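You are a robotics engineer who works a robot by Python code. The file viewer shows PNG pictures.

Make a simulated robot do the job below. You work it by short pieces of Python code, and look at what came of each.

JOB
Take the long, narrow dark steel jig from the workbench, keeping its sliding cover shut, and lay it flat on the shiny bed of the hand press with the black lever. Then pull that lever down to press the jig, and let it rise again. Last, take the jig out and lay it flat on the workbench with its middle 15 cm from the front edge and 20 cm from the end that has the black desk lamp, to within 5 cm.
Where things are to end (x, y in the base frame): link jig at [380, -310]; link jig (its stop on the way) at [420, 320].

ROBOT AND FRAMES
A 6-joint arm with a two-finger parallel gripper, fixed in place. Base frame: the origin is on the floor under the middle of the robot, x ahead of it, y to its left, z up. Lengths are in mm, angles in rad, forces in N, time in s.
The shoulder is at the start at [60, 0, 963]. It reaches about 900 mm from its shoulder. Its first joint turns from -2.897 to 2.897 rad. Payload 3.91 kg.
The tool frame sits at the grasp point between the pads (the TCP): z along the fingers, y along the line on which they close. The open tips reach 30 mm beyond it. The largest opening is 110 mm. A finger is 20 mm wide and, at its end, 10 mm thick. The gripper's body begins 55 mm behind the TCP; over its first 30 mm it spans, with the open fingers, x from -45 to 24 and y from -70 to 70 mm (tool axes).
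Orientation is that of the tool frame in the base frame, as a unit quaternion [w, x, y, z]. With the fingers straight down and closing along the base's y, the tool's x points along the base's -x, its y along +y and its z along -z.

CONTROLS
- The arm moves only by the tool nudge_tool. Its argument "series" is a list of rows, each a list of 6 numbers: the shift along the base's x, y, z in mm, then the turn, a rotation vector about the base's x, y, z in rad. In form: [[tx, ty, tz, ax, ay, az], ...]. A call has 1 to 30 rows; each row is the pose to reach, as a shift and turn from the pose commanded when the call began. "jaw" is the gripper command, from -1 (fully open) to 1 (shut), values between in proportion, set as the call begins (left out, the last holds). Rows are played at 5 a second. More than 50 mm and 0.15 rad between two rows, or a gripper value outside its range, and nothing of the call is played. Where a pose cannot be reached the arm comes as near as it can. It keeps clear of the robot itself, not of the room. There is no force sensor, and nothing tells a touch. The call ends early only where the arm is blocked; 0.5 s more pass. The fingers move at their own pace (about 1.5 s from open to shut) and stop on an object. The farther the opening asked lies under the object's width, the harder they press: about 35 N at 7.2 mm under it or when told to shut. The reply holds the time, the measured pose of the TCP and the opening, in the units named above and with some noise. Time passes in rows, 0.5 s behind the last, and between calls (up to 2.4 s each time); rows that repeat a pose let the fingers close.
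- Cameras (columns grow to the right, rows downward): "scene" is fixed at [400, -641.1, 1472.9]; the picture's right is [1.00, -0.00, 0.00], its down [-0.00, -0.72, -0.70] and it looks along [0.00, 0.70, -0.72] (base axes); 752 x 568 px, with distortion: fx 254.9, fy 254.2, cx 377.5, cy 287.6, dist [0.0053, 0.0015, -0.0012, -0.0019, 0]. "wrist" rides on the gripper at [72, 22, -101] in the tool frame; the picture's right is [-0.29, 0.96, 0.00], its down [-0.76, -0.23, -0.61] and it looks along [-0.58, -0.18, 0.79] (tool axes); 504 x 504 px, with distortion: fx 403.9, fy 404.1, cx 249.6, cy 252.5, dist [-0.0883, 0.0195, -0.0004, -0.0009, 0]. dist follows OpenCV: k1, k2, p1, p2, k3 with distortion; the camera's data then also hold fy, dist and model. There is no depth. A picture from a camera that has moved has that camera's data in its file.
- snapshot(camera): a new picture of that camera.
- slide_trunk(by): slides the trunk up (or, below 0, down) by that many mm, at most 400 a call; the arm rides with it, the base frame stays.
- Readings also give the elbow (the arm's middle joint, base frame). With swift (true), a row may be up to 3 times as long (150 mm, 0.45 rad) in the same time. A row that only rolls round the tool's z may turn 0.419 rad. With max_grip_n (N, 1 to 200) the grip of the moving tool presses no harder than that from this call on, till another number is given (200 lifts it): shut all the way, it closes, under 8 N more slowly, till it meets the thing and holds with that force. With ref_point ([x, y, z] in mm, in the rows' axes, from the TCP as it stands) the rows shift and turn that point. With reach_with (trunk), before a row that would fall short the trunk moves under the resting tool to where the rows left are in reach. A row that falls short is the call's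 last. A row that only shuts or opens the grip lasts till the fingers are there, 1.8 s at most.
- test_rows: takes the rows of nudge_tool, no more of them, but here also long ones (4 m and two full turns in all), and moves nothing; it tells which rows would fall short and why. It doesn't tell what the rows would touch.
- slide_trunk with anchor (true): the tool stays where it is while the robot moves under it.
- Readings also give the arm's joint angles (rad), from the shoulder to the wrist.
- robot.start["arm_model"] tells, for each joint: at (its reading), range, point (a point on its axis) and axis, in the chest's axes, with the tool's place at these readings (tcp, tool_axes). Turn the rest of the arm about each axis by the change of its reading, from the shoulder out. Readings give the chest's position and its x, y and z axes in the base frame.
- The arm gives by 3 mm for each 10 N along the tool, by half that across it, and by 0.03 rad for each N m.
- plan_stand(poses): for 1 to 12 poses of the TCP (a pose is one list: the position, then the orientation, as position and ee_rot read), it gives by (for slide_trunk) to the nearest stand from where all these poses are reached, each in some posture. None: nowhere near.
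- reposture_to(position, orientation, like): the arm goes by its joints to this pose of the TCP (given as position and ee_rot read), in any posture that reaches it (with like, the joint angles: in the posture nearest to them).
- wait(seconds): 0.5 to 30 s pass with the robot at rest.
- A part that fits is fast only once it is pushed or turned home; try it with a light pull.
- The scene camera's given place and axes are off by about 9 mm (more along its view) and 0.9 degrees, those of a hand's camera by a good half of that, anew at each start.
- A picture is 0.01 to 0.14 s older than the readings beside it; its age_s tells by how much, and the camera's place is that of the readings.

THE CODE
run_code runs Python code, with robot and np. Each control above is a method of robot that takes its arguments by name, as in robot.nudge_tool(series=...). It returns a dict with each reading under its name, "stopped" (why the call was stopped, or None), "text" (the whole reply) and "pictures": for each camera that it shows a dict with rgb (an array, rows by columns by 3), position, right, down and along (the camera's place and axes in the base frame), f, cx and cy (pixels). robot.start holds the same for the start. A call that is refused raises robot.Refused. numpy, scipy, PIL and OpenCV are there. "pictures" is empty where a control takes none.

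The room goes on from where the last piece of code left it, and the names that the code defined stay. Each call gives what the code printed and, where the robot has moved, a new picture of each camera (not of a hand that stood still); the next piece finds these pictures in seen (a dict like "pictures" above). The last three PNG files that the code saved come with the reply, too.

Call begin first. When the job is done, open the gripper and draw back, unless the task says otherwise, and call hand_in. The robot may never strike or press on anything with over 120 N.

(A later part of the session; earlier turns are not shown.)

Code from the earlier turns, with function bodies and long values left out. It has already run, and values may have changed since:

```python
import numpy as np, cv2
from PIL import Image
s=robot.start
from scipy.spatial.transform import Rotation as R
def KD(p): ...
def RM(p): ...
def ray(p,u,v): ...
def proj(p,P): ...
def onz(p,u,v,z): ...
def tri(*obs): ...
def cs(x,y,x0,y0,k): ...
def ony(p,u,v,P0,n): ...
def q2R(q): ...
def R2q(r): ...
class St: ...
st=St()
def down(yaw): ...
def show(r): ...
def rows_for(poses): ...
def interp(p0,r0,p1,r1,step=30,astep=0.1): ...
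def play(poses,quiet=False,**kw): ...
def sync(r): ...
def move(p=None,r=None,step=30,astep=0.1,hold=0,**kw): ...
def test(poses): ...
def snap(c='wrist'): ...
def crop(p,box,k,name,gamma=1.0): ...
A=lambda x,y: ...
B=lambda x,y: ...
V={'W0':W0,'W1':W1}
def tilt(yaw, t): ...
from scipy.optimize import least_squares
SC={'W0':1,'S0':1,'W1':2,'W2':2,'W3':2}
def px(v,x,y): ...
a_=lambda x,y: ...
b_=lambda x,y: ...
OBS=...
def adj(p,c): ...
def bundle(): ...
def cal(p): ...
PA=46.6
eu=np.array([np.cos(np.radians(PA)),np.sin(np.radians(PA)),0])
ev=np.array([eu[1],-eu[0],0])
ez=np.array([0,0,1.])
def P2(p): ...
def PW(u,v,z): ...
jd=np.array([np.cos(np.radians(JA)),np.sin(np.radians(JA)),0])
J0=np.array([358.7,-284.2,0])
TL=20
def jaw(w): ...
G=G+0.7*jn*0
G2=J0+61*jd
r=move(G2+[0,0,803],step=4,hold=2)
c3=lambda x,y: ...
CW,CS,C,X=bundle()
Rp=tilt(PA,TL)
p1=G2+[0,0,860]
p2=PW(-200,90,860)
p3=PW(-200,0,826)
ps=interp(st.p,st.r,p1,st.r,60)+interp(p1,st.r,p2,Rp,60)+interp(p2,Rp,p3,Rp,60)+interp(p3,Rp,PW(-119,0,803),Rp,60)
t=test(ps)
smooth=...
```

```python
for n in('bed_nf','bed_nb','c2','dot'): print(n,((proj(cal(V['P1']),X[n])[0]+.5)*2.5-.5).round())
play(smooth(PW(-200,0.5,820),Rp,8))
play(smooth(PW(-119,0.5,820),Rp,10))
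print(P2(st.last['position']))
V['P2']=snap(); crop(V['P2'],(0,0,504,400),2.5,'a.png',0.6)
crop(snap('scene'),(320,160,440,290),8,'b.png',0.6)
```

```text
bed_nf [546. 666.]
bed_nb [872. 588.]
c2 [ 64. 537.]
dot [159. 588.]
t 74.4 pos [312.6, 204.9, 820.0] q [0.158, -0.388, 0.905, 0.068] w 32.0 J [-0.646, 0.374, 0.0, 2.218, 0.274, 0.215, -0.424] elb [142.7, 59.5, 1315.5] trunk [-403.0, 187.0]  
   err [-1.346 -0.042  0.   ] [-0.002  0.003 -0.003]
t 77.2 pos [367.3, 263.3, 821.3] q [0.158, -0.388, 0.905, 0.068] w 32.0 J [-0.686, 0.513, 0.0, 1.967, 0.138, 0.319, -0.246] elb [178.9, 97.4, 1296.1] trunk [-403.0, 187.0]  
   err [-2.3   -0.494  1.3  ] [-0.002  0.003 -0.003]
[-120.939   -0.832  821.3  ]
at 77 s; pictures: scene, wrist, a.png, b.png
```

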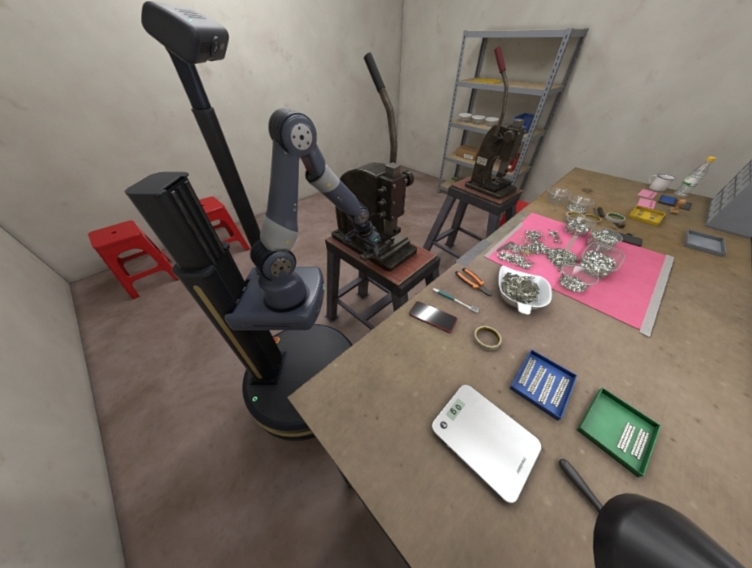

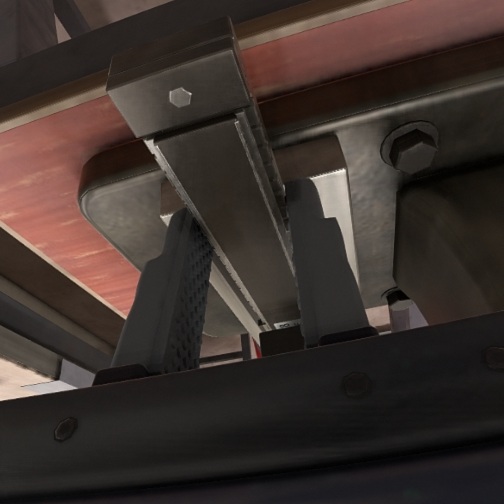

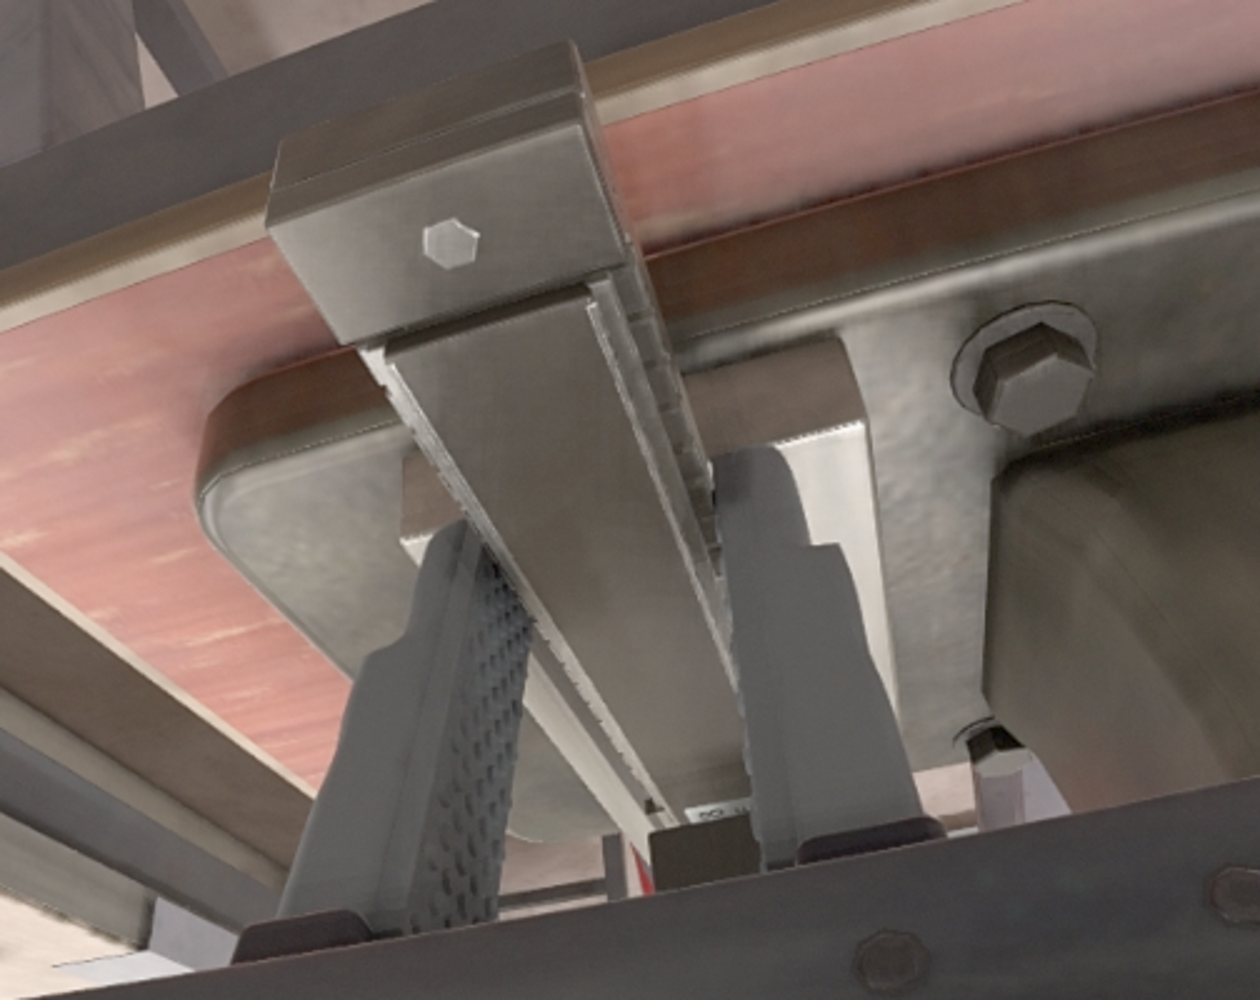

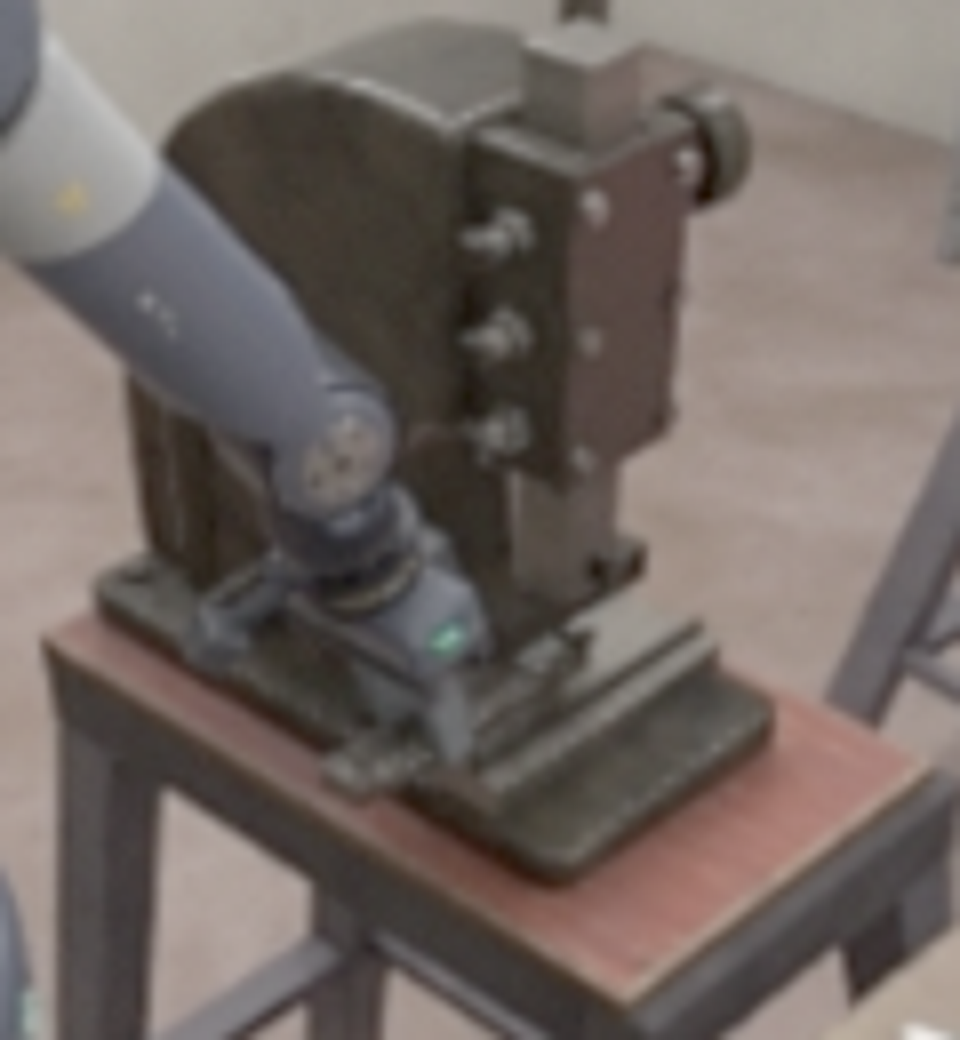

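```python
for n in('bed_nf','bed_nb'): print(n,((proj(cal(V['P2']),X[n])[0]+.5)*2.5-.5).round())
move(PW(-117.5,0.5,810),step=4,hold=1)
for z in [807,805,803.5,802,800.5]:
    r=move(PW(-117.5,0.5,z),hold=1,quiet=True); e=r['position'][2]-z
    print(z,P2(r['position']).round(1),round(e,1),(q2R(r['ee_rot'])*Rp.inv()).as_rotvec())
    if e>2.2: break
V['P3']=snap(); crop(V['P3'],(0,0,504,400),2.5,'a.png',0.6)
```

```text
bed_nf [402. 543.]
bed_nb [862. 420.]
t 78.2 pos [369.7, 264.9, 808.6] q [0.158, -0.388, 0.905, 0.068] w 32.0 J [-0.686, 0.543, 0.0, 1.965, 0.154, 0.29, -0.265] elb [187.1, 102.4, 1292.3] trunk [-403.0, 187.0]  
   err [-0.931  0.016 -1.4  ] [-0.002  0.003 -0.003]
807 [-117.2   -1.6  807.6] 0.6 [-0.001  0.001 -0.003]
805 [-117.1   -2.   806.7] 1.7 [ 0.002 -0.    -0.005]
803.5 [-117.2   -2.   806.6] 3.1 [ 0.003 -0.006  0.001]
at 80 s; pictures: scene, wrist, a.png
```

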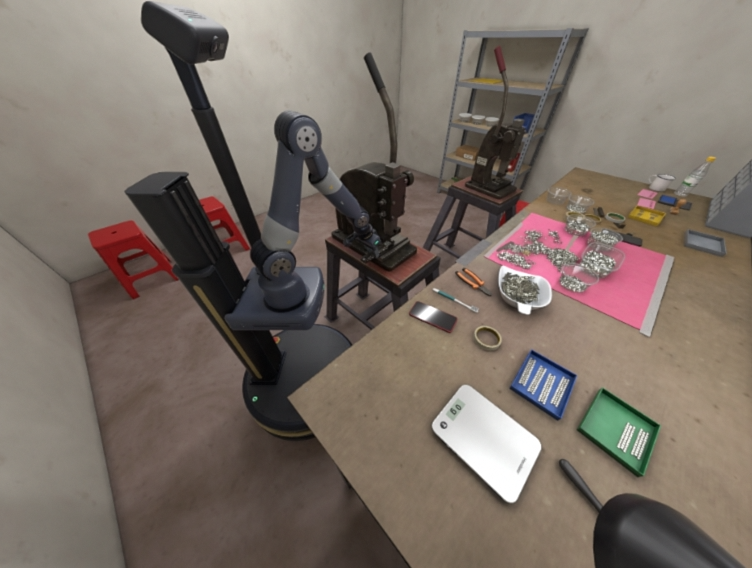

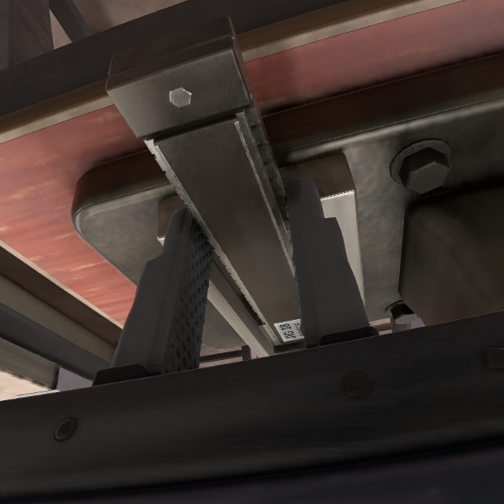

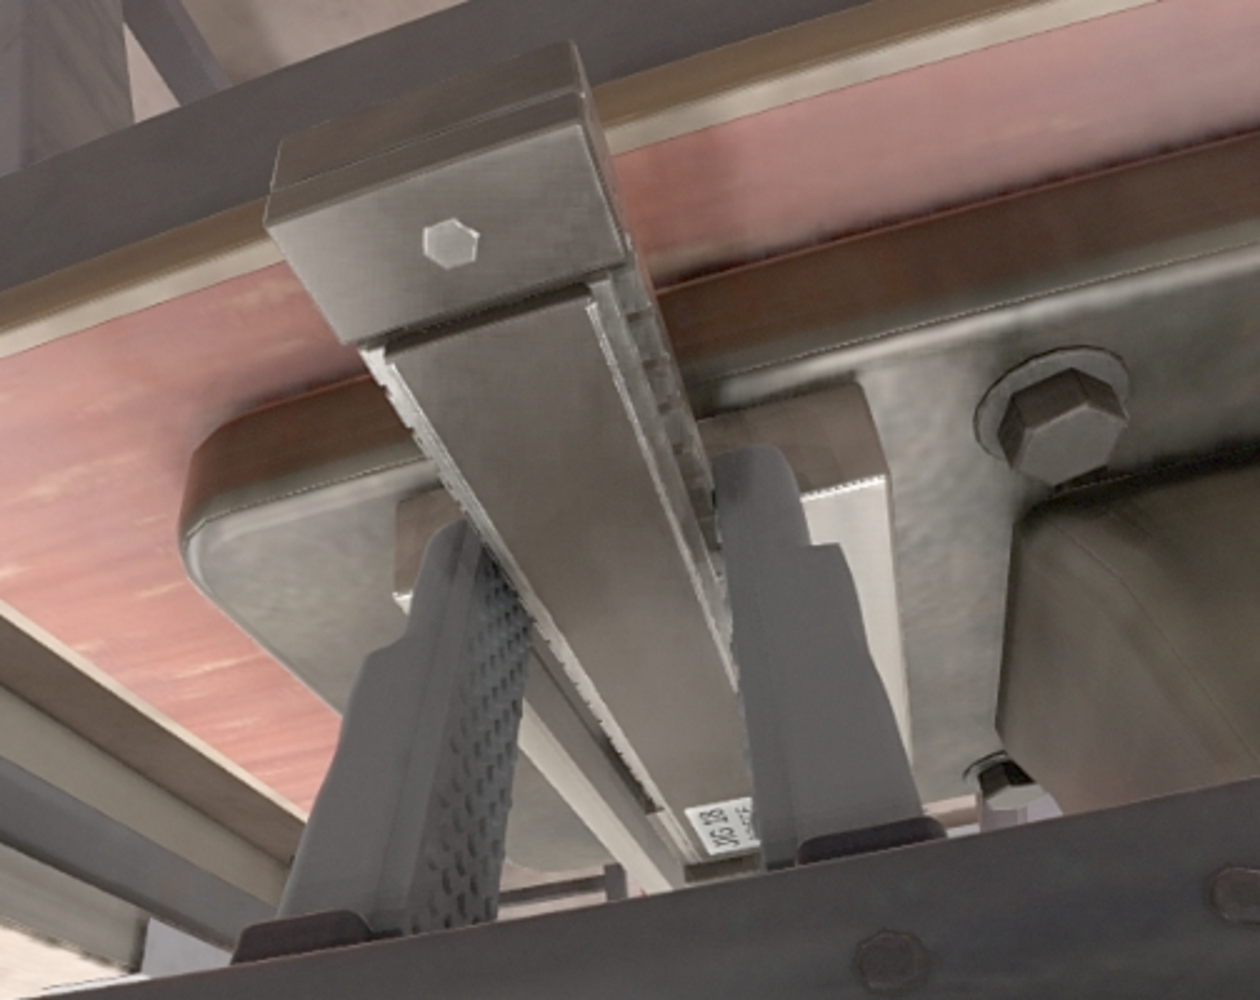

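```python
move(PW(-117.5,0.5,808),hold=0,quiet=True)
move(PW(-121,1.5,808),hold=1,quiet=True)
for z in [806,804.5,803.5]:
    r=move(PW(-121,1.5,z),hold=1,quiet=True); e=r['position'][2]-z
    print(z,P2(r['position']).round(1),round(e,1),(q2R(r['ee_rot'])*Rp.inv()).as_rotvec())
    if e>2.2: break
```

```text
806 [-120.6    0.8  806.2] 0.2 [ 0.002  0.002 -0.001]
804.5 [-121.4   -0.6  805.5] 1.0 [ 0.001  0.001 -0.003]
803.5 [-121.3   -0.5  805.4] 1.9 [ 0.001 -0.    -0.003]
at 83 s; pictures: scene, wrist
```

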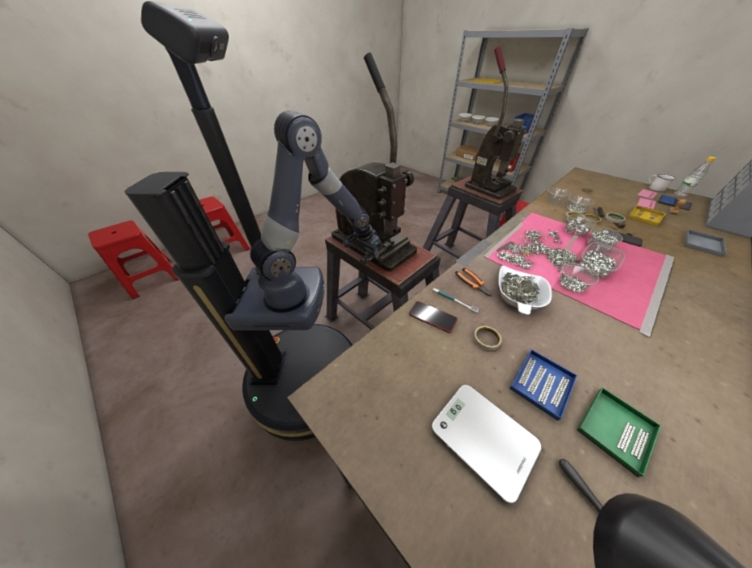

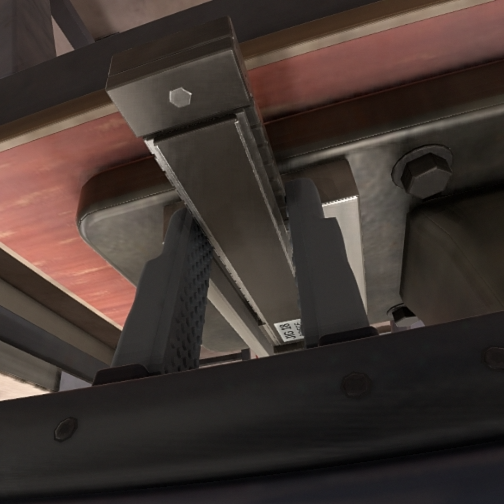

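```python
move(PW(-121,1.0,804.8),hold=1,quiet=True)
r=move(hold=2,jaw=jaw(50))
V['P4']=snap(); crop(V['P4'],(0,0,504,400),2.5,'a.png',0.6)
```

```text
t 85.4 pos [368.2, 262.7, 805.7] q [0.159, -0.387, 0.906, 0.068] w 50.0 J [-0.682, 0.552, 0.0, 1.976, 0.168, 0.271, -0.281] elb [186.3, 102.6, 1288.7] trunk [-403.0, 187.0]  
   err [-0.389  0.703  0.9  ] [-0.001  0.001 -0.006]
at 85 s; pictures: scene, wrist, a.png
```

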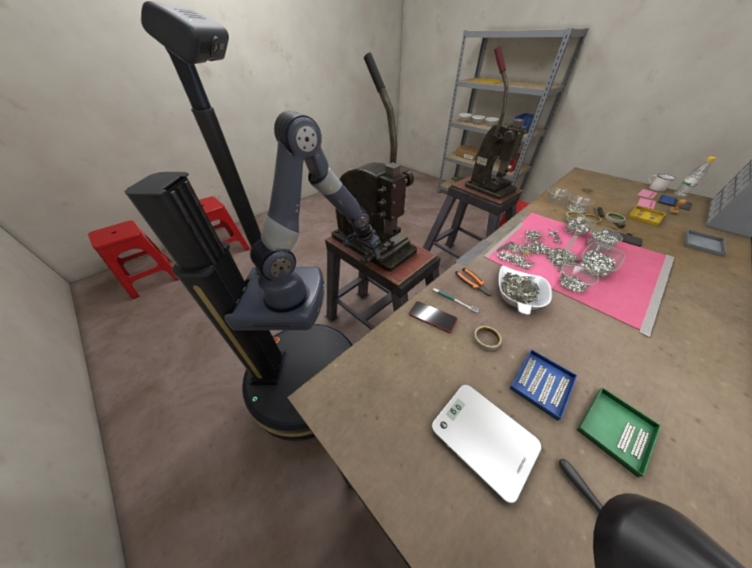

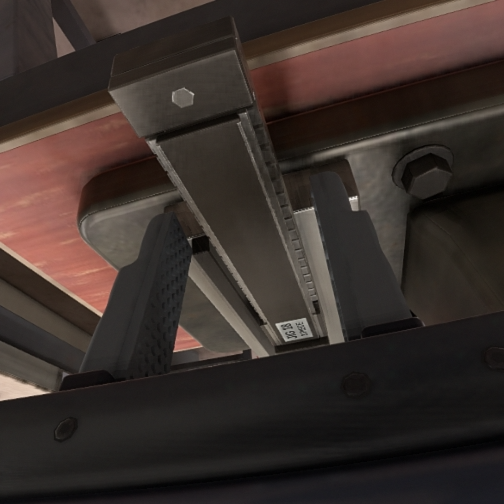

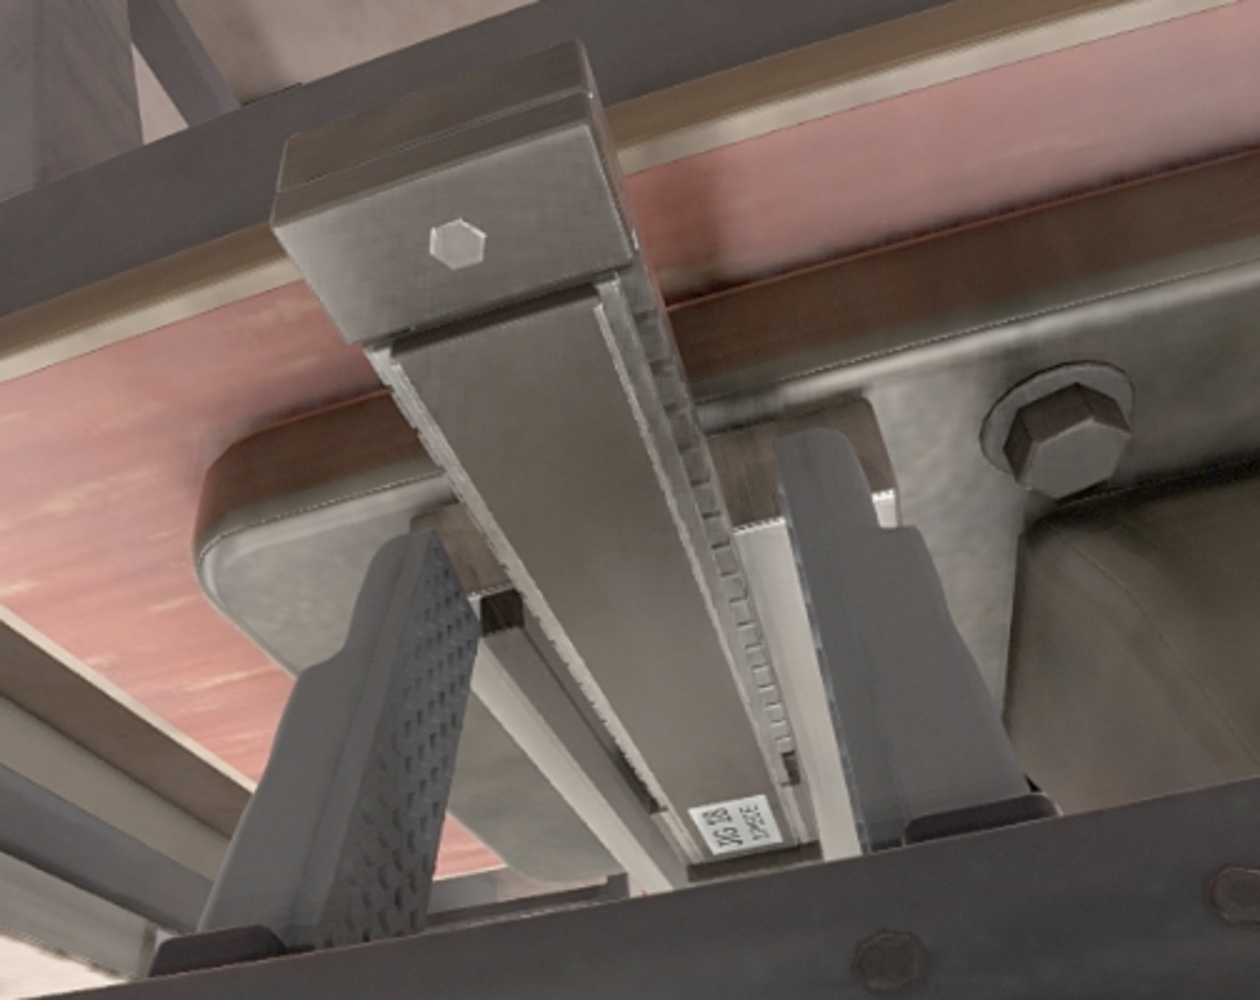

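```python
move(PW(-168,0.5,804),step=10,hold=1)
move(hold=1,jaw=1.0,quiet=True); r=move(hold=1); u0=P2(r['position']); print(u0)
V['P5']=snap()
move(PW(-123,0.8,804.8),step=4,hold=2); u1=P2(st.last['position']); print(u1,'jig middle u',-85.6+u1[0]-u0[0])
move(hold=2,jaw=jaw(56))
V['P6']=snap(); crop(V['P6'],(0,0,504,400),2.5,'a.png',0.6)
```

```text
t 87.0 pos [333.7, 228.3, 804.6] q [0.16, -0.387, 0.905, 0.069] w 50.0 J [-0.663, 0.478, 0.0, 2.128, 0.264, 0.199, -0.394] elb [172.0, 87.5, 1301.6] trunk [-403.0, 187.0]  
   err [-2.233  0.108  0.6  ] [ 0.002 -0.    -0.005]
t 88.4 pos [334.6, 228.5, 804.2] q [0.159, -0.391, 0.904, 0.069] w 31.9 J [-0.661, 0.478, 0.0, 2.124, 0.269, 0.204, -0.41] elb [172.0, 89.1, 1301.7] trunk [-403.0, 187.0]  
   err [-1.333  0.308  0.2  ] [-0.     0.001  0.003]
[-168.692   -0.68   804.2  ]
t 91.3 pos [365.3, 260.3, 804.9] q [0.157, -0.391, 0.904, 0.068] w 31.9 J [-0.681, 0.548, 0.0, 1.983, 0.173, 0.272, -0.295] elb [187.1, 106.0, 1292.4] trunk [-403.0, 187.0]  
   err [-1.769 -0.382  0.1  ] [-0.004  0.004  0.003]
[-124.493   -0.223  804.9  ] jig middle u -41.401338881427165
t 92.5 pos [365.6, 260.1, 804.4] q [0.157, -0.391, 0.904, 0.068] w 55.8 J [-0.681, 0.55, 0.0, 1.981, 0.173, 0.272, -0.295] elb [188.5, 104.1, 1290.6] trunk [-403.0, 187.0]  
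   err [-1.469 -0.582 -0.4  ] [-0.004  0.004  0.003]
at 93 s; pictures: scene, wrist, a.png
```

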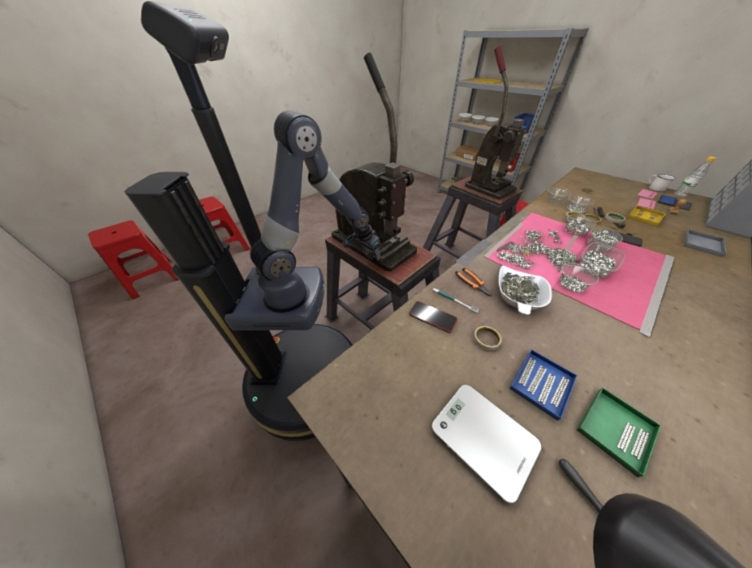

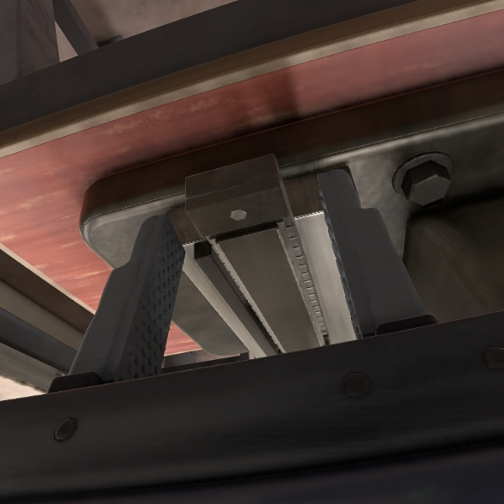

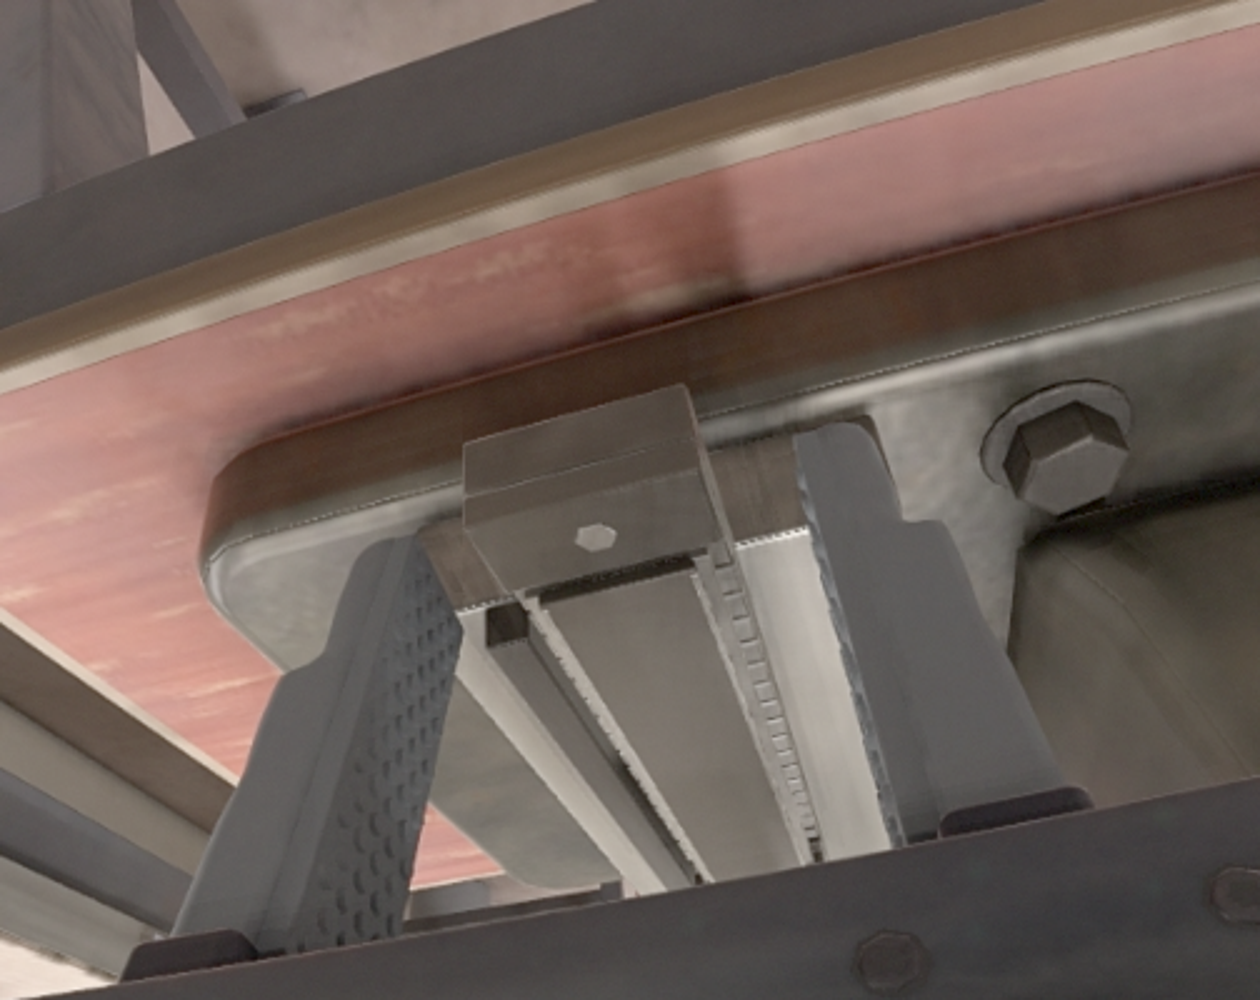

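```python
move(PW(-180,0.8,850),step=12)
move(PW(-220,100,930),Rp,jaw=-1.0)
move([450,60,960],tilt(100,35),hold=1)
V['P7']=snap(); crop(V['P7'],(0,0,504,400),2.5,'a.png',0.6)
AM=s['arm_model']; AT=np.array(AM['at']); RG_=np.array(AM['range'])
def fk(q,zc):
    Rr=np.eye(3); t=np.zeros(3); pts=[]
    for i in range(7):
        p=np.array(AM['point'][i]); pts.append(Rr@p+t+[0,0,zc])
        if i==2: continue
        a=np.array(AM['axis'][i]); Ri=R.from_rotvec(a/np.linalg.norm(a)*(q[i]-AT[i])).as_matrix()
        t=t+Rr@(p-Ri@p); Rr=Rr@Ri
    return Rr@np.array(AM['tcp'])+t+[0,0,zc], R.from_matrix(Rr@np.array(AM['tool_axes']).T), pts
def ik(p,r,q0,zc):
    def f(x):
        q=np.insert(x,2,0); P,Rq,_=fk(q,zc); return np.r_[(P-p)/100,(Rq*r.inv()).as_rotvec()]
    so=least_squares(f,np.delete(q0,2)); return np.insert(so.x,2,0),np.linalg.norm(so.fun)
print(fk(st.last['joint angles'],st.last['chest position'][2])[0],st.last['position'])
PV=PW(79.4,-71.8,1035.1)
HB=X['h_base'];HT=X['h_tip']; hax=(HT-HB)/np.linalg.norm(HT-HB); print(np.linalg.norm(HT-HB),hax@eu,hax@ev,hax[2])
HG=HB+0.55*(HT-HB)
def rot(a): return R.from_rotvec(eu*np.radians(a))
print('forward check',rot(10).apply(ez)@ev)
def hand(phi,sx):
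    # z along eu turned by phi about the grip's axis; x along the grip (sx=+1 to its tip)
    x=sx*hax; z=eu-(eu@hax)*hax; z/=np.linalg.norm(z); z=R.from_rotvec(hax*np.radians(phi)).apply(z)
    return R.from_matrix(np.array([x,np.cross(z,x),z]).T)
for zc in(962,1112):
  for phi in(0,25,-25):
    for sx in(-1,1):
        Rh=hand(phi,sx); q=np.array([-0.9,0.3,0,1.0,0.3,0.5,0.]); 
        print('zc',zc,'phi',phi,'sx',sx,'z(u,v,z)',np.round([Rh.as_matrix()[:,2]@e for e in(eu,ev,ez)],2))
        for a in range(0,121,5):
            q,e=ik(PV+rot(a).apply(HG-PV),rot(a)*Rh,q,zc)
            if a%20==0: print('    ',a,q.round(2),round(e,3))
```

```text
t 94.4 pos [327.2, 218.8, 850.6] q [0.157, -0.391, 0.904, 0.068] w 55.8 J [-0.654, 0.312, 0.0, 2.131, 0.157, 0.361, -0.3] elb [126.2, 51.8, 1318.8] trunk [-403.0, 187.0]  
   err [-0.706 -0.467  0.6  ] [-0.004  0.004  0.003]
t 95.9 pos [370.4, 120.7, 929.3] q [0.157, -0.392, 0.904, 0.068] w 110.2 J [-0.26, 0.098, 0.0, 2.042, 0.274, 0.726, -0.738] elb [65.2, 1.9, 1328.9] trunk [-403.0, 187.0]  
   err [-2.098 -1.345 -0.7  ] [-0.004  0.003  0.005]
t 98.4 pos [449.0, 60.7, 961.1] q [-0.194, 0.731, -0.612, -0.23] w 110.2 J [0.136, 0.436, 0.0, 1.604, 0.593, 1.356, -2.091] elb [184.0, -17.2, 1306.0] trunk [-403.0, 187.0]  
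   err [-1.   0.7  1.1] [ 0.001 -0.002  0.002]
[448.183  59.518 961.518] [449.0, 60.7, 961.1]
113.10527902106159 0.0073538344676171725 -0.6090368279243416 0.7931078510205776
forward check 0.17364817766693033
zc 962 phi 0 sx -1 z(u,v,z) [ 1.    0.   -0.01]
     0 [-1.13  0.33  0.    0.94 -0.83  0.44  0.12] 0.0
     20 [-0.82  0.28  0.    0.96 -0.03  0.34 -0.28] 0.0
     40 [-0.52  0.31  0.    1.01  0.88  0.39 -0.8 ] 0.0
     60 [-0.3   0.42  0.    1.08  1.44  0.52 -1.03] 0.0
     80 [-0.17  0.58  0.    1.17  1.78  0.67 -1.1 ] 0.0
     100 [-0.11  0.77  0.    1.25  2.03  0.81 -1.11] 0.0
     120 [-0.12  0.97  0.    1.32  2.24  0.96 -1.08] 0.0
zc 962 phi 0 sx 1 z(u,v,z) [ 1.    0.   -0.01]
     0 [-1.13  0.33  0.    0.94  2.32 -0.44  0.12] 0.0
     20 [-0.82  0.28  0.    0.96  3.11 -0.34 -0.28] 0.0
     40 [-0.52  0.31  0.    1.01  4.02 -0.39 -0.8 ] 0.0
     60 [-0.3   0.42  0.    1.08  4.58 -0.52 -1.03] 0.0
     80 [-0.17  0.58  0.    1.17  4.92 -0.67 -1.1 ] 0.0
     100 [-0.11  0.77  0.    1.25  5.17 -0.81 -1.11] 0.0
     120 [-0.12  0.97  0.    1.32  5.38 -0.96 -1.08] 0.0
zc 962 phi 25 sx -1 z(u,v,z) [ 0.91 -0.33 -0.26]
     0 [-0.96  0.39  0.    0.69  0.28  0.78 -0.86] 0.0
     20 [-0.63  0.38  0.    0.74  0.88  0.82 -1.05] 0.0
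     40 [-0.35  0.46  0.    0.82  1.36  0.92 -1.18] 0.0
     60 [-0.18  0.6   0.    0.92  1.72  1.04 -1.24] 0.0
     80 [-0.09  0.78  0.    1.02  2.    1.16 -1.27] 0.0
     100 [-0.08  0.98  0.    1.11  2.23  1.29 -1.26] 0.0
     120 [-0.13  1.19  0.    1.19  2.46  1.41 -1.22] 0.0
zc 962 phi 25 sx 1 z(u,v,z) [ 0.91 -0.33 -0.26]
     0 [-0.96  0.39  0.    0.69  0.28  0.78  2.28] 0.0
     20 [-0.63  0.38  0.    0.74  0.88  0.82  2.09] 0.0
     40 [-0.35  0.46  0.    0.82  1.36  0.92  1.96] 0.0
     60 [-0.18  0.6   0.    0.92  1.72  1.04  1.9 ] 0.0
     80 [-0.09  0.78  0.    1.02  2.    1.16  1.87] 0.0
     100 [-0.08  0.98  0.    1.11  2.23  1.29  1.88] 0.0
     120 [-0.13  1.19  0.    1.19  2.46  1.41  1.92] 0.0
zc 962 phi -25 sx -1 z(u,v,z) [0.91 0.34 0.25]
     0 [-1.26  0.44  0.    0.95 -1.75  0.79  0.96] 0.0
     20 [-1.02  0.34  0.    0.96 -1.4   0.63  1.  ] 0.0
     40 [-0.73  0.32  0.    0.99 -0.92  0.45  0.91] 0.0
     60 [-0.48  0.38  0.    1.04 -0.21  0.33  0.56] 0.0
     80 [-0.3   0.49  0.    1.12  0.62  0.32  0.04] 0.0
     100 [-0.2   0.65  0.    1.19  1.22  0.41 -0.31] 0.0
     120 [-0.16  0.84  0.    1.27  1.61  0.53 -0.47] 0.0
zc 962 phi -25 sx 1 z(u,v,z) [0.91 0.34 0.25]
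     0 [-1.26  0.44  0.    0.96  1.39 -0.79  0.96] 0.0
     20 [-1.02  0.34  0.    0.96  1.74 -0.63  1.  ] 0.0
     40 [-0.73  0.32  0.    0.99  2.22 -0.45  0.91] 0.0
     60 [-0.48  0.38  0.    1.04  2.93 -0.33  0.56] 0.0
     80 [-0.3   0.49  0.    1.12  3.76 -0.32  0.04] 0.0
     100 [-0.2   0.65  0.    1.19  4.36 -0.4  -0.31] 0.0
     120 [-0.16  0.84  0.    1.27  4.75 -0.53 -0.47] 0.0
zc 1112 phi 0 sx -1 z(u,v,z) [ 1.    0.   -0.01]
     0 [-1.13  0.33  0.    1.38  1.18 -0.35 -1.81] 0.0
     20 [-0.82  0.27  0.    1.42  0.09 -0.11 -0.4 ] 0.0
     40 [-0.52  0.34  0.    1.43 -1.02 -0.35  1.03] 0.0
     60 [-0.3   0.52  0.    1.41 -1.04 -0.61  1.33] 0.0
     80 [-0.17  0.76  0.    1.36 -0.98 -0.82  1.53] 0.0
     100 [-0.11  1.03  0.    1.29 -0.9  -0.98  1.7 ] 0.0
     120 [-0.12  1.31  0.    1.21 -0.8  -1.1   1.87] 0.0
zc 1112 phi 0 sx 1 z(u,v,z) [ 1.    0.   -0.01]
     0 [-1.13  0.33  0.    1.38  1.18 -0.35  1.33] 0.0
     20 [-0.82  0.27  0.    1.42  0.09 -0.11  2.75] 0.0
     40 [-0.52  0.34  0.    1.43 -1.02 -0.35  4.17] 0.0
     60 [-0.3   0.52  0.    1.41 -1.04 -0.62  4.47] 0.0
     80 [-0.17  0.76  0.    1.36 -0.98 -0.82  4.67] 0.0
     100 [-0.11  1.03  0.    1.29 -0.9  -0.98  4.84] 0.0
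     120 [-0.12  1.31  0.    1.21 -0.8  -1.1   5.01] 0.0
zc 1112 phi 25 sx -1 z(u,v,z) [ 0.91 -0.33 -0.26]
     0 [-0.96  0.32  0.    1.24  0.62  0.34 -1.25] 0.0
     20 [-0.63  0.33  0.    1.27  1.37  0.61 -1.7 ] 0.0
     40 [-0.35  0.47  0.    1.26  1.71  0.91 -1.74] 0.0
     60 [-0.18  0.7   0.    1.22  1.93  1.14 -1.68] 0.0
     80 [-0.09  0.98  0.    1.15  2.1   1.31 -1.58] 0.0
     100 [-0.08  1.27  0.    1.06  2.27  1.43 -1.45] 0.0
     120 [-0.13  1.55  0.    0.96  2.47  1.52 -1.3 ] 0.0
zc 1112 phi 25 sx 1 z(u,v,z) [ 0.91 -0.33 -0.26]
     0 [-0.96  0.32  0.    1.24  0.62  0.34  1.89] 0.0
     20 [-0.62  0.33  0.    1.27  1.37  0.61  1.44] 0.0
     40 [-0.35  0.47  0.    1.26  1.71  0.91  1.4 ] 0.0
     60 [-0.18  0.7   0.    1.22  1.93  1.14  1.46] 0.0
     80 [-0.09  0.98  0.    1.15  2.1   1.31  1.56] 0.0
     100 [-0.08  1.27  0.    1.06  2.27  1.43  1.69] 0.0
     120 [-0.13  1.55  0.    0.96  2.47  1.52  1.84] 0.0
zc 1112 phi -25 sx -1 z(u,v,z) [0.91 0.34 0.25]
     0 [-1.26  0.49  0.    1.33 -2.1   0.94  1.49] 0.0
     20 [-1.02  0.36  0.    1.38 -1.99  0.69  1.73] 0.0
     40 [-0.73  0.34  0.    1.41 -1.97  0.39  2.04] 0.0
     60 [-0.48  0.44  0.    1.41 -2.6   0.13  2.97] 0.0
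     80 [-0.3   0.63  0.    1.38 -4.06  0.23  4.69] 0.0
     100 [-0.2   0.86  0.    1.33 -4.24  0.43  5.08] 0.0
     120 [-0.16  1.12  0.    1.26 -4.24  0.61  5.31] 0.0
zc 1112 phi -25 sx 1 z(u,v,z) [0.91 0.34 0.25]
     0 [-1.26  0.49  0.    1.33  1.04 -0.94  1.49] 0.0
     20 [-1.02  0.36  0.    1.38  1.15 -0.69  1.73] 0.0
     40 [-0.73  0.34  0.    1.41  1.17 -0.39  2.04] 0.0
     60 [-0.48  0.44  0.    1.41  0.53 -0.13  2.98] 0.0
     80 [-0.3   0.63  0.    1.38 -0.92 -0.23  4.69] 0.0
     100 [-0.2   0.86  0.    1.33 -1.1  -0.43  5.08] 0.0
     120 [-0.16  1.12  0.    1.26 -1.1  -0.61  5.31] 0.0
at 98 s; pictures: scene, wrist, a.png
```

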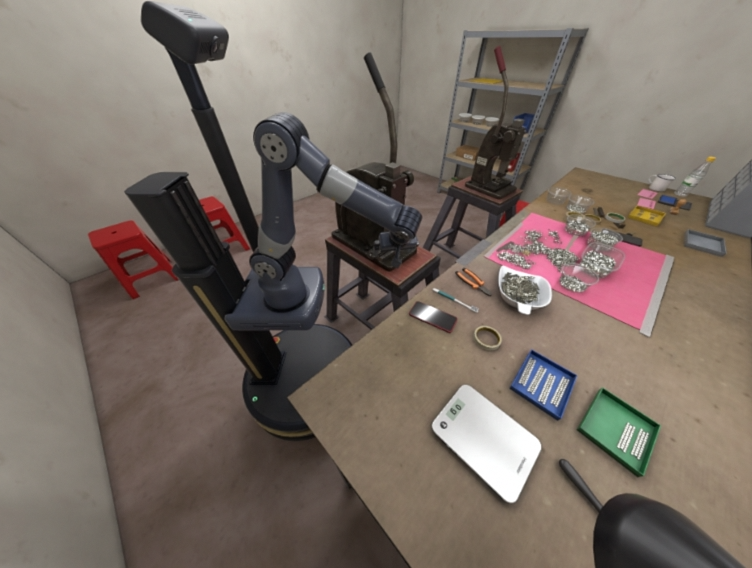

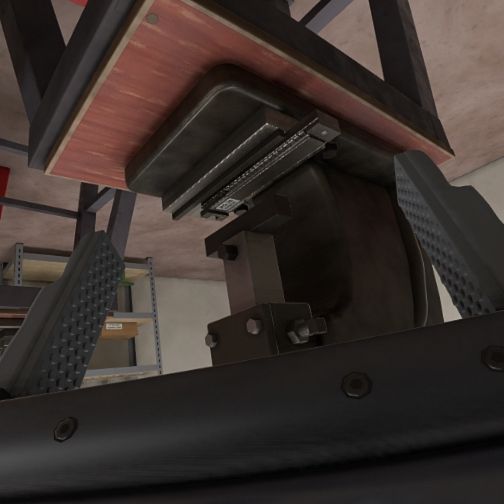

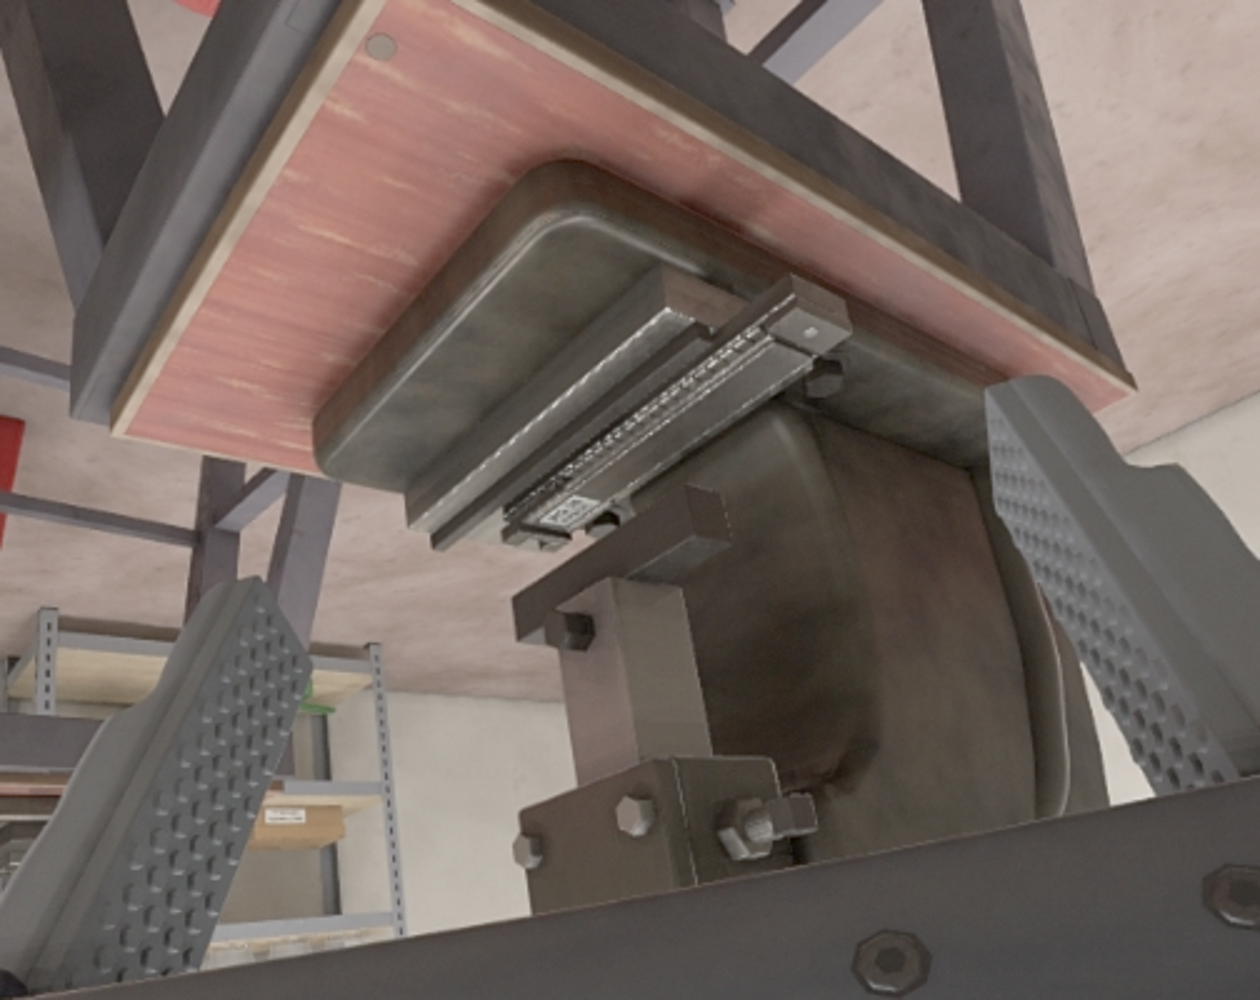

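```python
print('pin on bed',P2(onz(cal(V['P7']),*px('P7',811,332),789)),'label',P2(onz(cal(V['P7']),*px('P7',568,513),792)))
im=np.array(Image.fromarray((255*(V['W10']['rgb']/255.)**.55).astype(np.uint8)).crop((150,0,330,130)).resize((1260,910),Image.BICUBIC))
for u in(60,70,80,90,100):
    a=(proj(C['W10'],PW(u,-71.8,1035.1))[0]-[150,0]+.5)*7; cv2.circle(im,tuple(map(int,a)),5,(255,0,0),-1)
for z in(1060,1085,1110,1135,1160):
    a=(proj(C['W10'],PW(79.4,-71.8,z))[0]-[150,0]+.5)*7; cv2.circle(im,tuple(map(int,a)),5,(0,255,0),-1)
Image.fromarray(im).save('a.png')
Rh=hand(22,-1); zh=Rh.as_matrix()[:,2]
pa=np.array([400,90,1250.]); ra=tilt(60,50); pb=HG-120*zh
ps=interp(st.p,st.r,pa,ra,40,.1)+interp(pa,ra,pb,Rh,40,.1)
q=np.array(st.last['joint angles'])
for P,Rr in ps:
    q,e=ik(P,Rr,q,962); pts=fk(q,962)[2]; print(q.round(2),P2(P).round(),P2(pts[5]).round(),P2(pts[3]).round())
t=test(ps)
```

```text
pin on bed [-130.419    1.094  789.   ] label [ 21.51    0.738 792.   ]
[ 0.15  0.35  0.    1.6   0.64  1.39 -1.99] [-213.  192.  996.] [-296.  283. 1160.] [-468.   37. 1314.]
[ 0.16  0.27  0.    1.6   0.68  1.42 -1.89] [-215.  185. 1032.] [-310.  271. 1192.] [-486.   13. 1321.]
[ 0.17  0.19  0.    1.59  0.71  1.44 -1.79] [-217.  178. 1069.] [-323.  258. 1224.] [-502.  -10. 1325.]
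[ 0.18  0.12  0.    1.58  0.75  1.46 -1.67] [-218.  170. 1105.] [-336.  244. 1256.] [-517.  -32. 1327.]
[ 0.18  0.05  0.    1.55  0.77  1.48 -1.55] [-220.  163. 1141.] [-347.  229. 1288.] [-530.  -52. 1327.]
[ 0.18 -0.01  0.    1.51  0.79  1.49 -1.42] [-221.  156. 1178.] [-358.  213. 1319.] [-542.  -70. 1326.]
[ 0.18 -0.06  0.    1.46  0.81  1.49 -1.28] [-223.  149. 1214.] [-368.  196. 1350.] [-552.  -86. 1324.]
[ 0.17 -0.1   0.    1.4   0.81  1.49 -1.14] [-224.  142. 1250.] [-377.  178. 1382.] [-560.  -98. 1321.]
[ 0.07 -0.13  0.    1.4   0.8   1.41 -1.11] [-205.  114. 1267.] [-364.  151. 1391.] [-574. -104. 1319.]
[-0.05 -0.16  0.    1.39  0.79  1.33 -1.08] [-186.   86. 1283.] [-351.  123. 1399.] [-587. -103. 1317.]
[-0.17 -0.17  0.    1.38  0.75  1.24 -1.05] [-167.   58. 1300.] [-336.   97. 1408.] [-597.  -97. 1316.]
[-0.3  -0.17  0.    1.35  0.7   1.14 -1.01] [-147.   30. 1316.] [-322.   70. 1416.] [-603.  -87. 1316.]
[-0.43 -0.16  0.    1.31  0.63  1.06 -0.97] [-128.    3. 1333.] [-307.   45. 1424.] [-603.  -75. 1317.]
[-0.55 -0.13  0.    1.27  0.56  0.98 -0.94] [-109.  -25. 1349.] [-291.   19. 1432.] [-598.  -63. 1319.]
[-0.66 -0.09  0.    1.22  0.48  0.9  -0.91] [ -90.  -53. 1366.] [-275.   -5. 1440.] [-587.  -52. 1322.]
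[-0.76 -0.05  0.    1.16  0.41  0.85 -0.88] [ -70.  -81. 1382.] [-258.  -30. 1447.] [-571.  -45. 1324.]
[-0.85  0.01  0.    1.08  0.34  0.8  -0.87] [ -51. -109. 1399.] [-240.  -53. 1455.] [-552.  -42. 1326.]
[-0.93  0.07  0.    1.    0.27  0.76 -0.86] [ -32. -137. 1415.] [-222.  -77. 1463.] [-529.  -42. 1327.]
every row is in reach
at 98 s; pictures: scene, wrist, a.png
```

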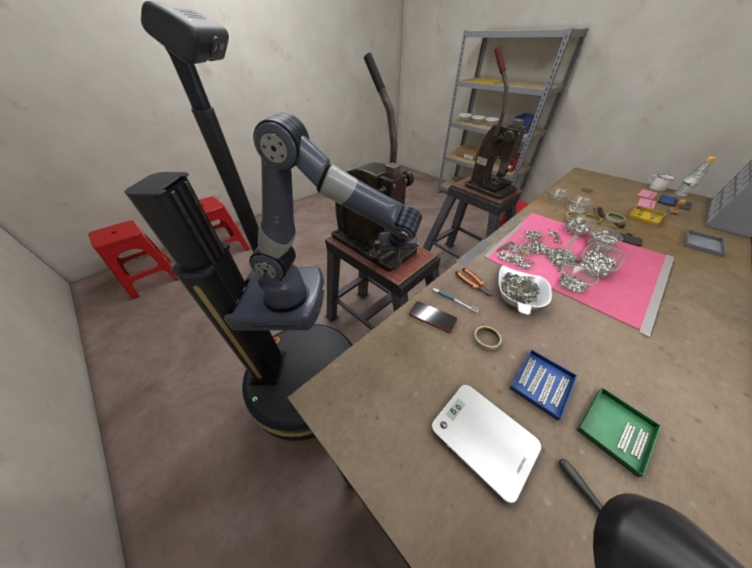

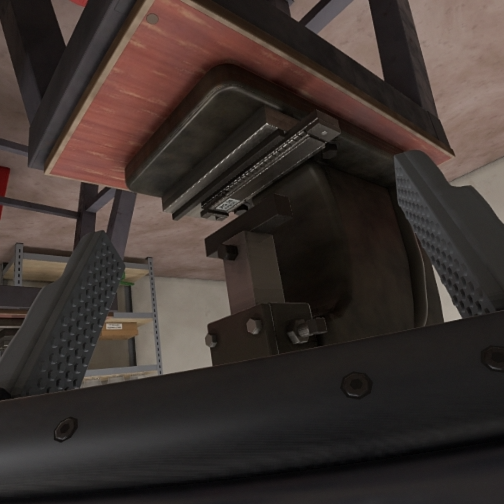

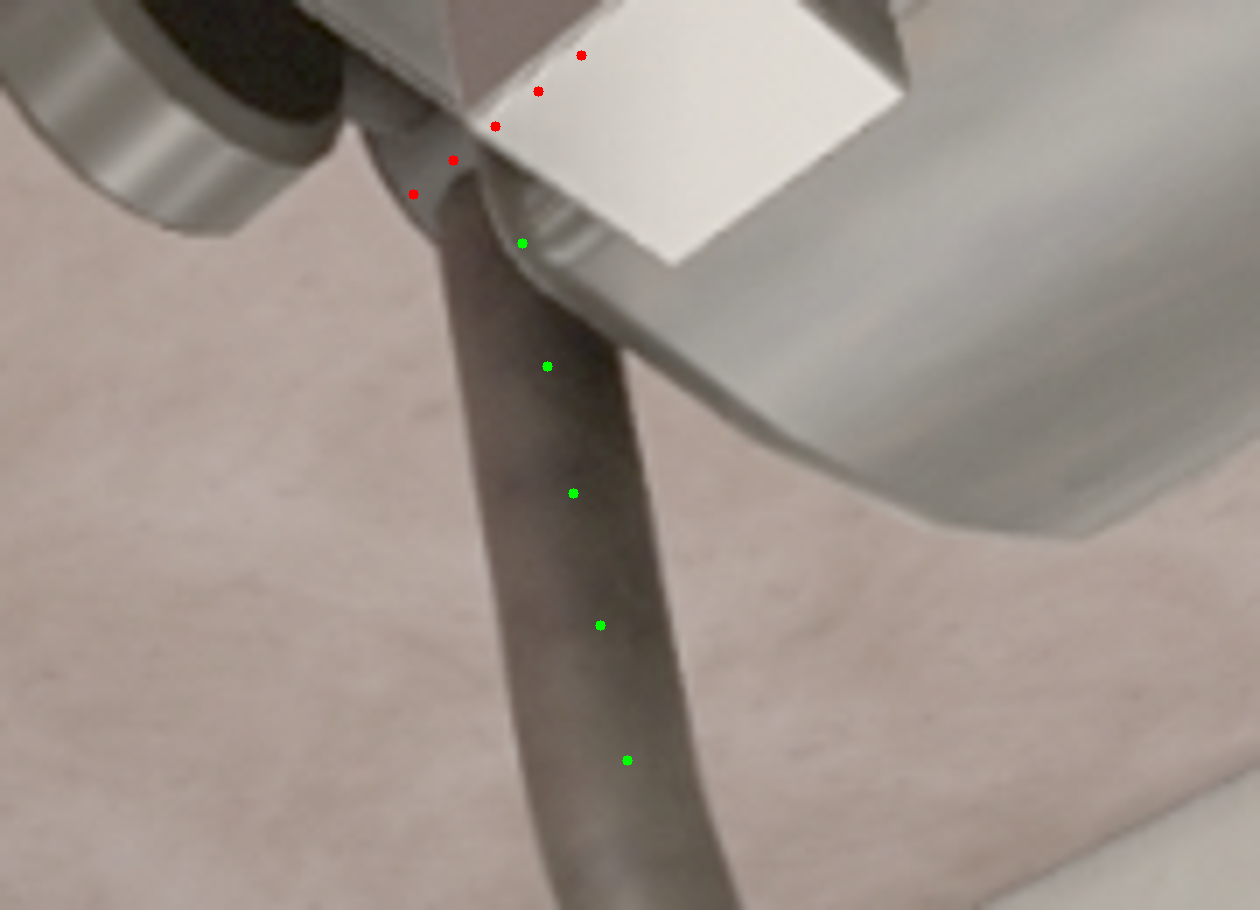

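```python
play(ps+[ps[-1]])
V['H0']=snap(); V['S2']=snap('scene')
im=np.array(Image.fromarray((255*(V['H0']['rgb']/255.)**.7).astype(np.uint8)).resize((1008,1008),Image.BICUBIC))
for P in(HB,HG,HT):
    a=(proj(cal(V['H0']),P)[0]+.5)*2; cv2.circle(im,tuple(map(int,a)),4,(255,0,0),-1)
Image.fromarray(im).save('a.png')
```

```text
t 102.7 pos [327.2, 422.0, 1414.1] q [0.6, -0.598, 0.508, 0.152] w 110.2 J [-0.935, 0.058, 0.0, 1.019, 0.257, 0.747, -0.852] elb [52.9, -5.5, 1330.9] trunk [-403.0, 187.0]  
   err [-2.47   0.415 -1.296] [-0.    -0.002 -0.004]
at 103 s; pictures: scene, wrist, a.png
```

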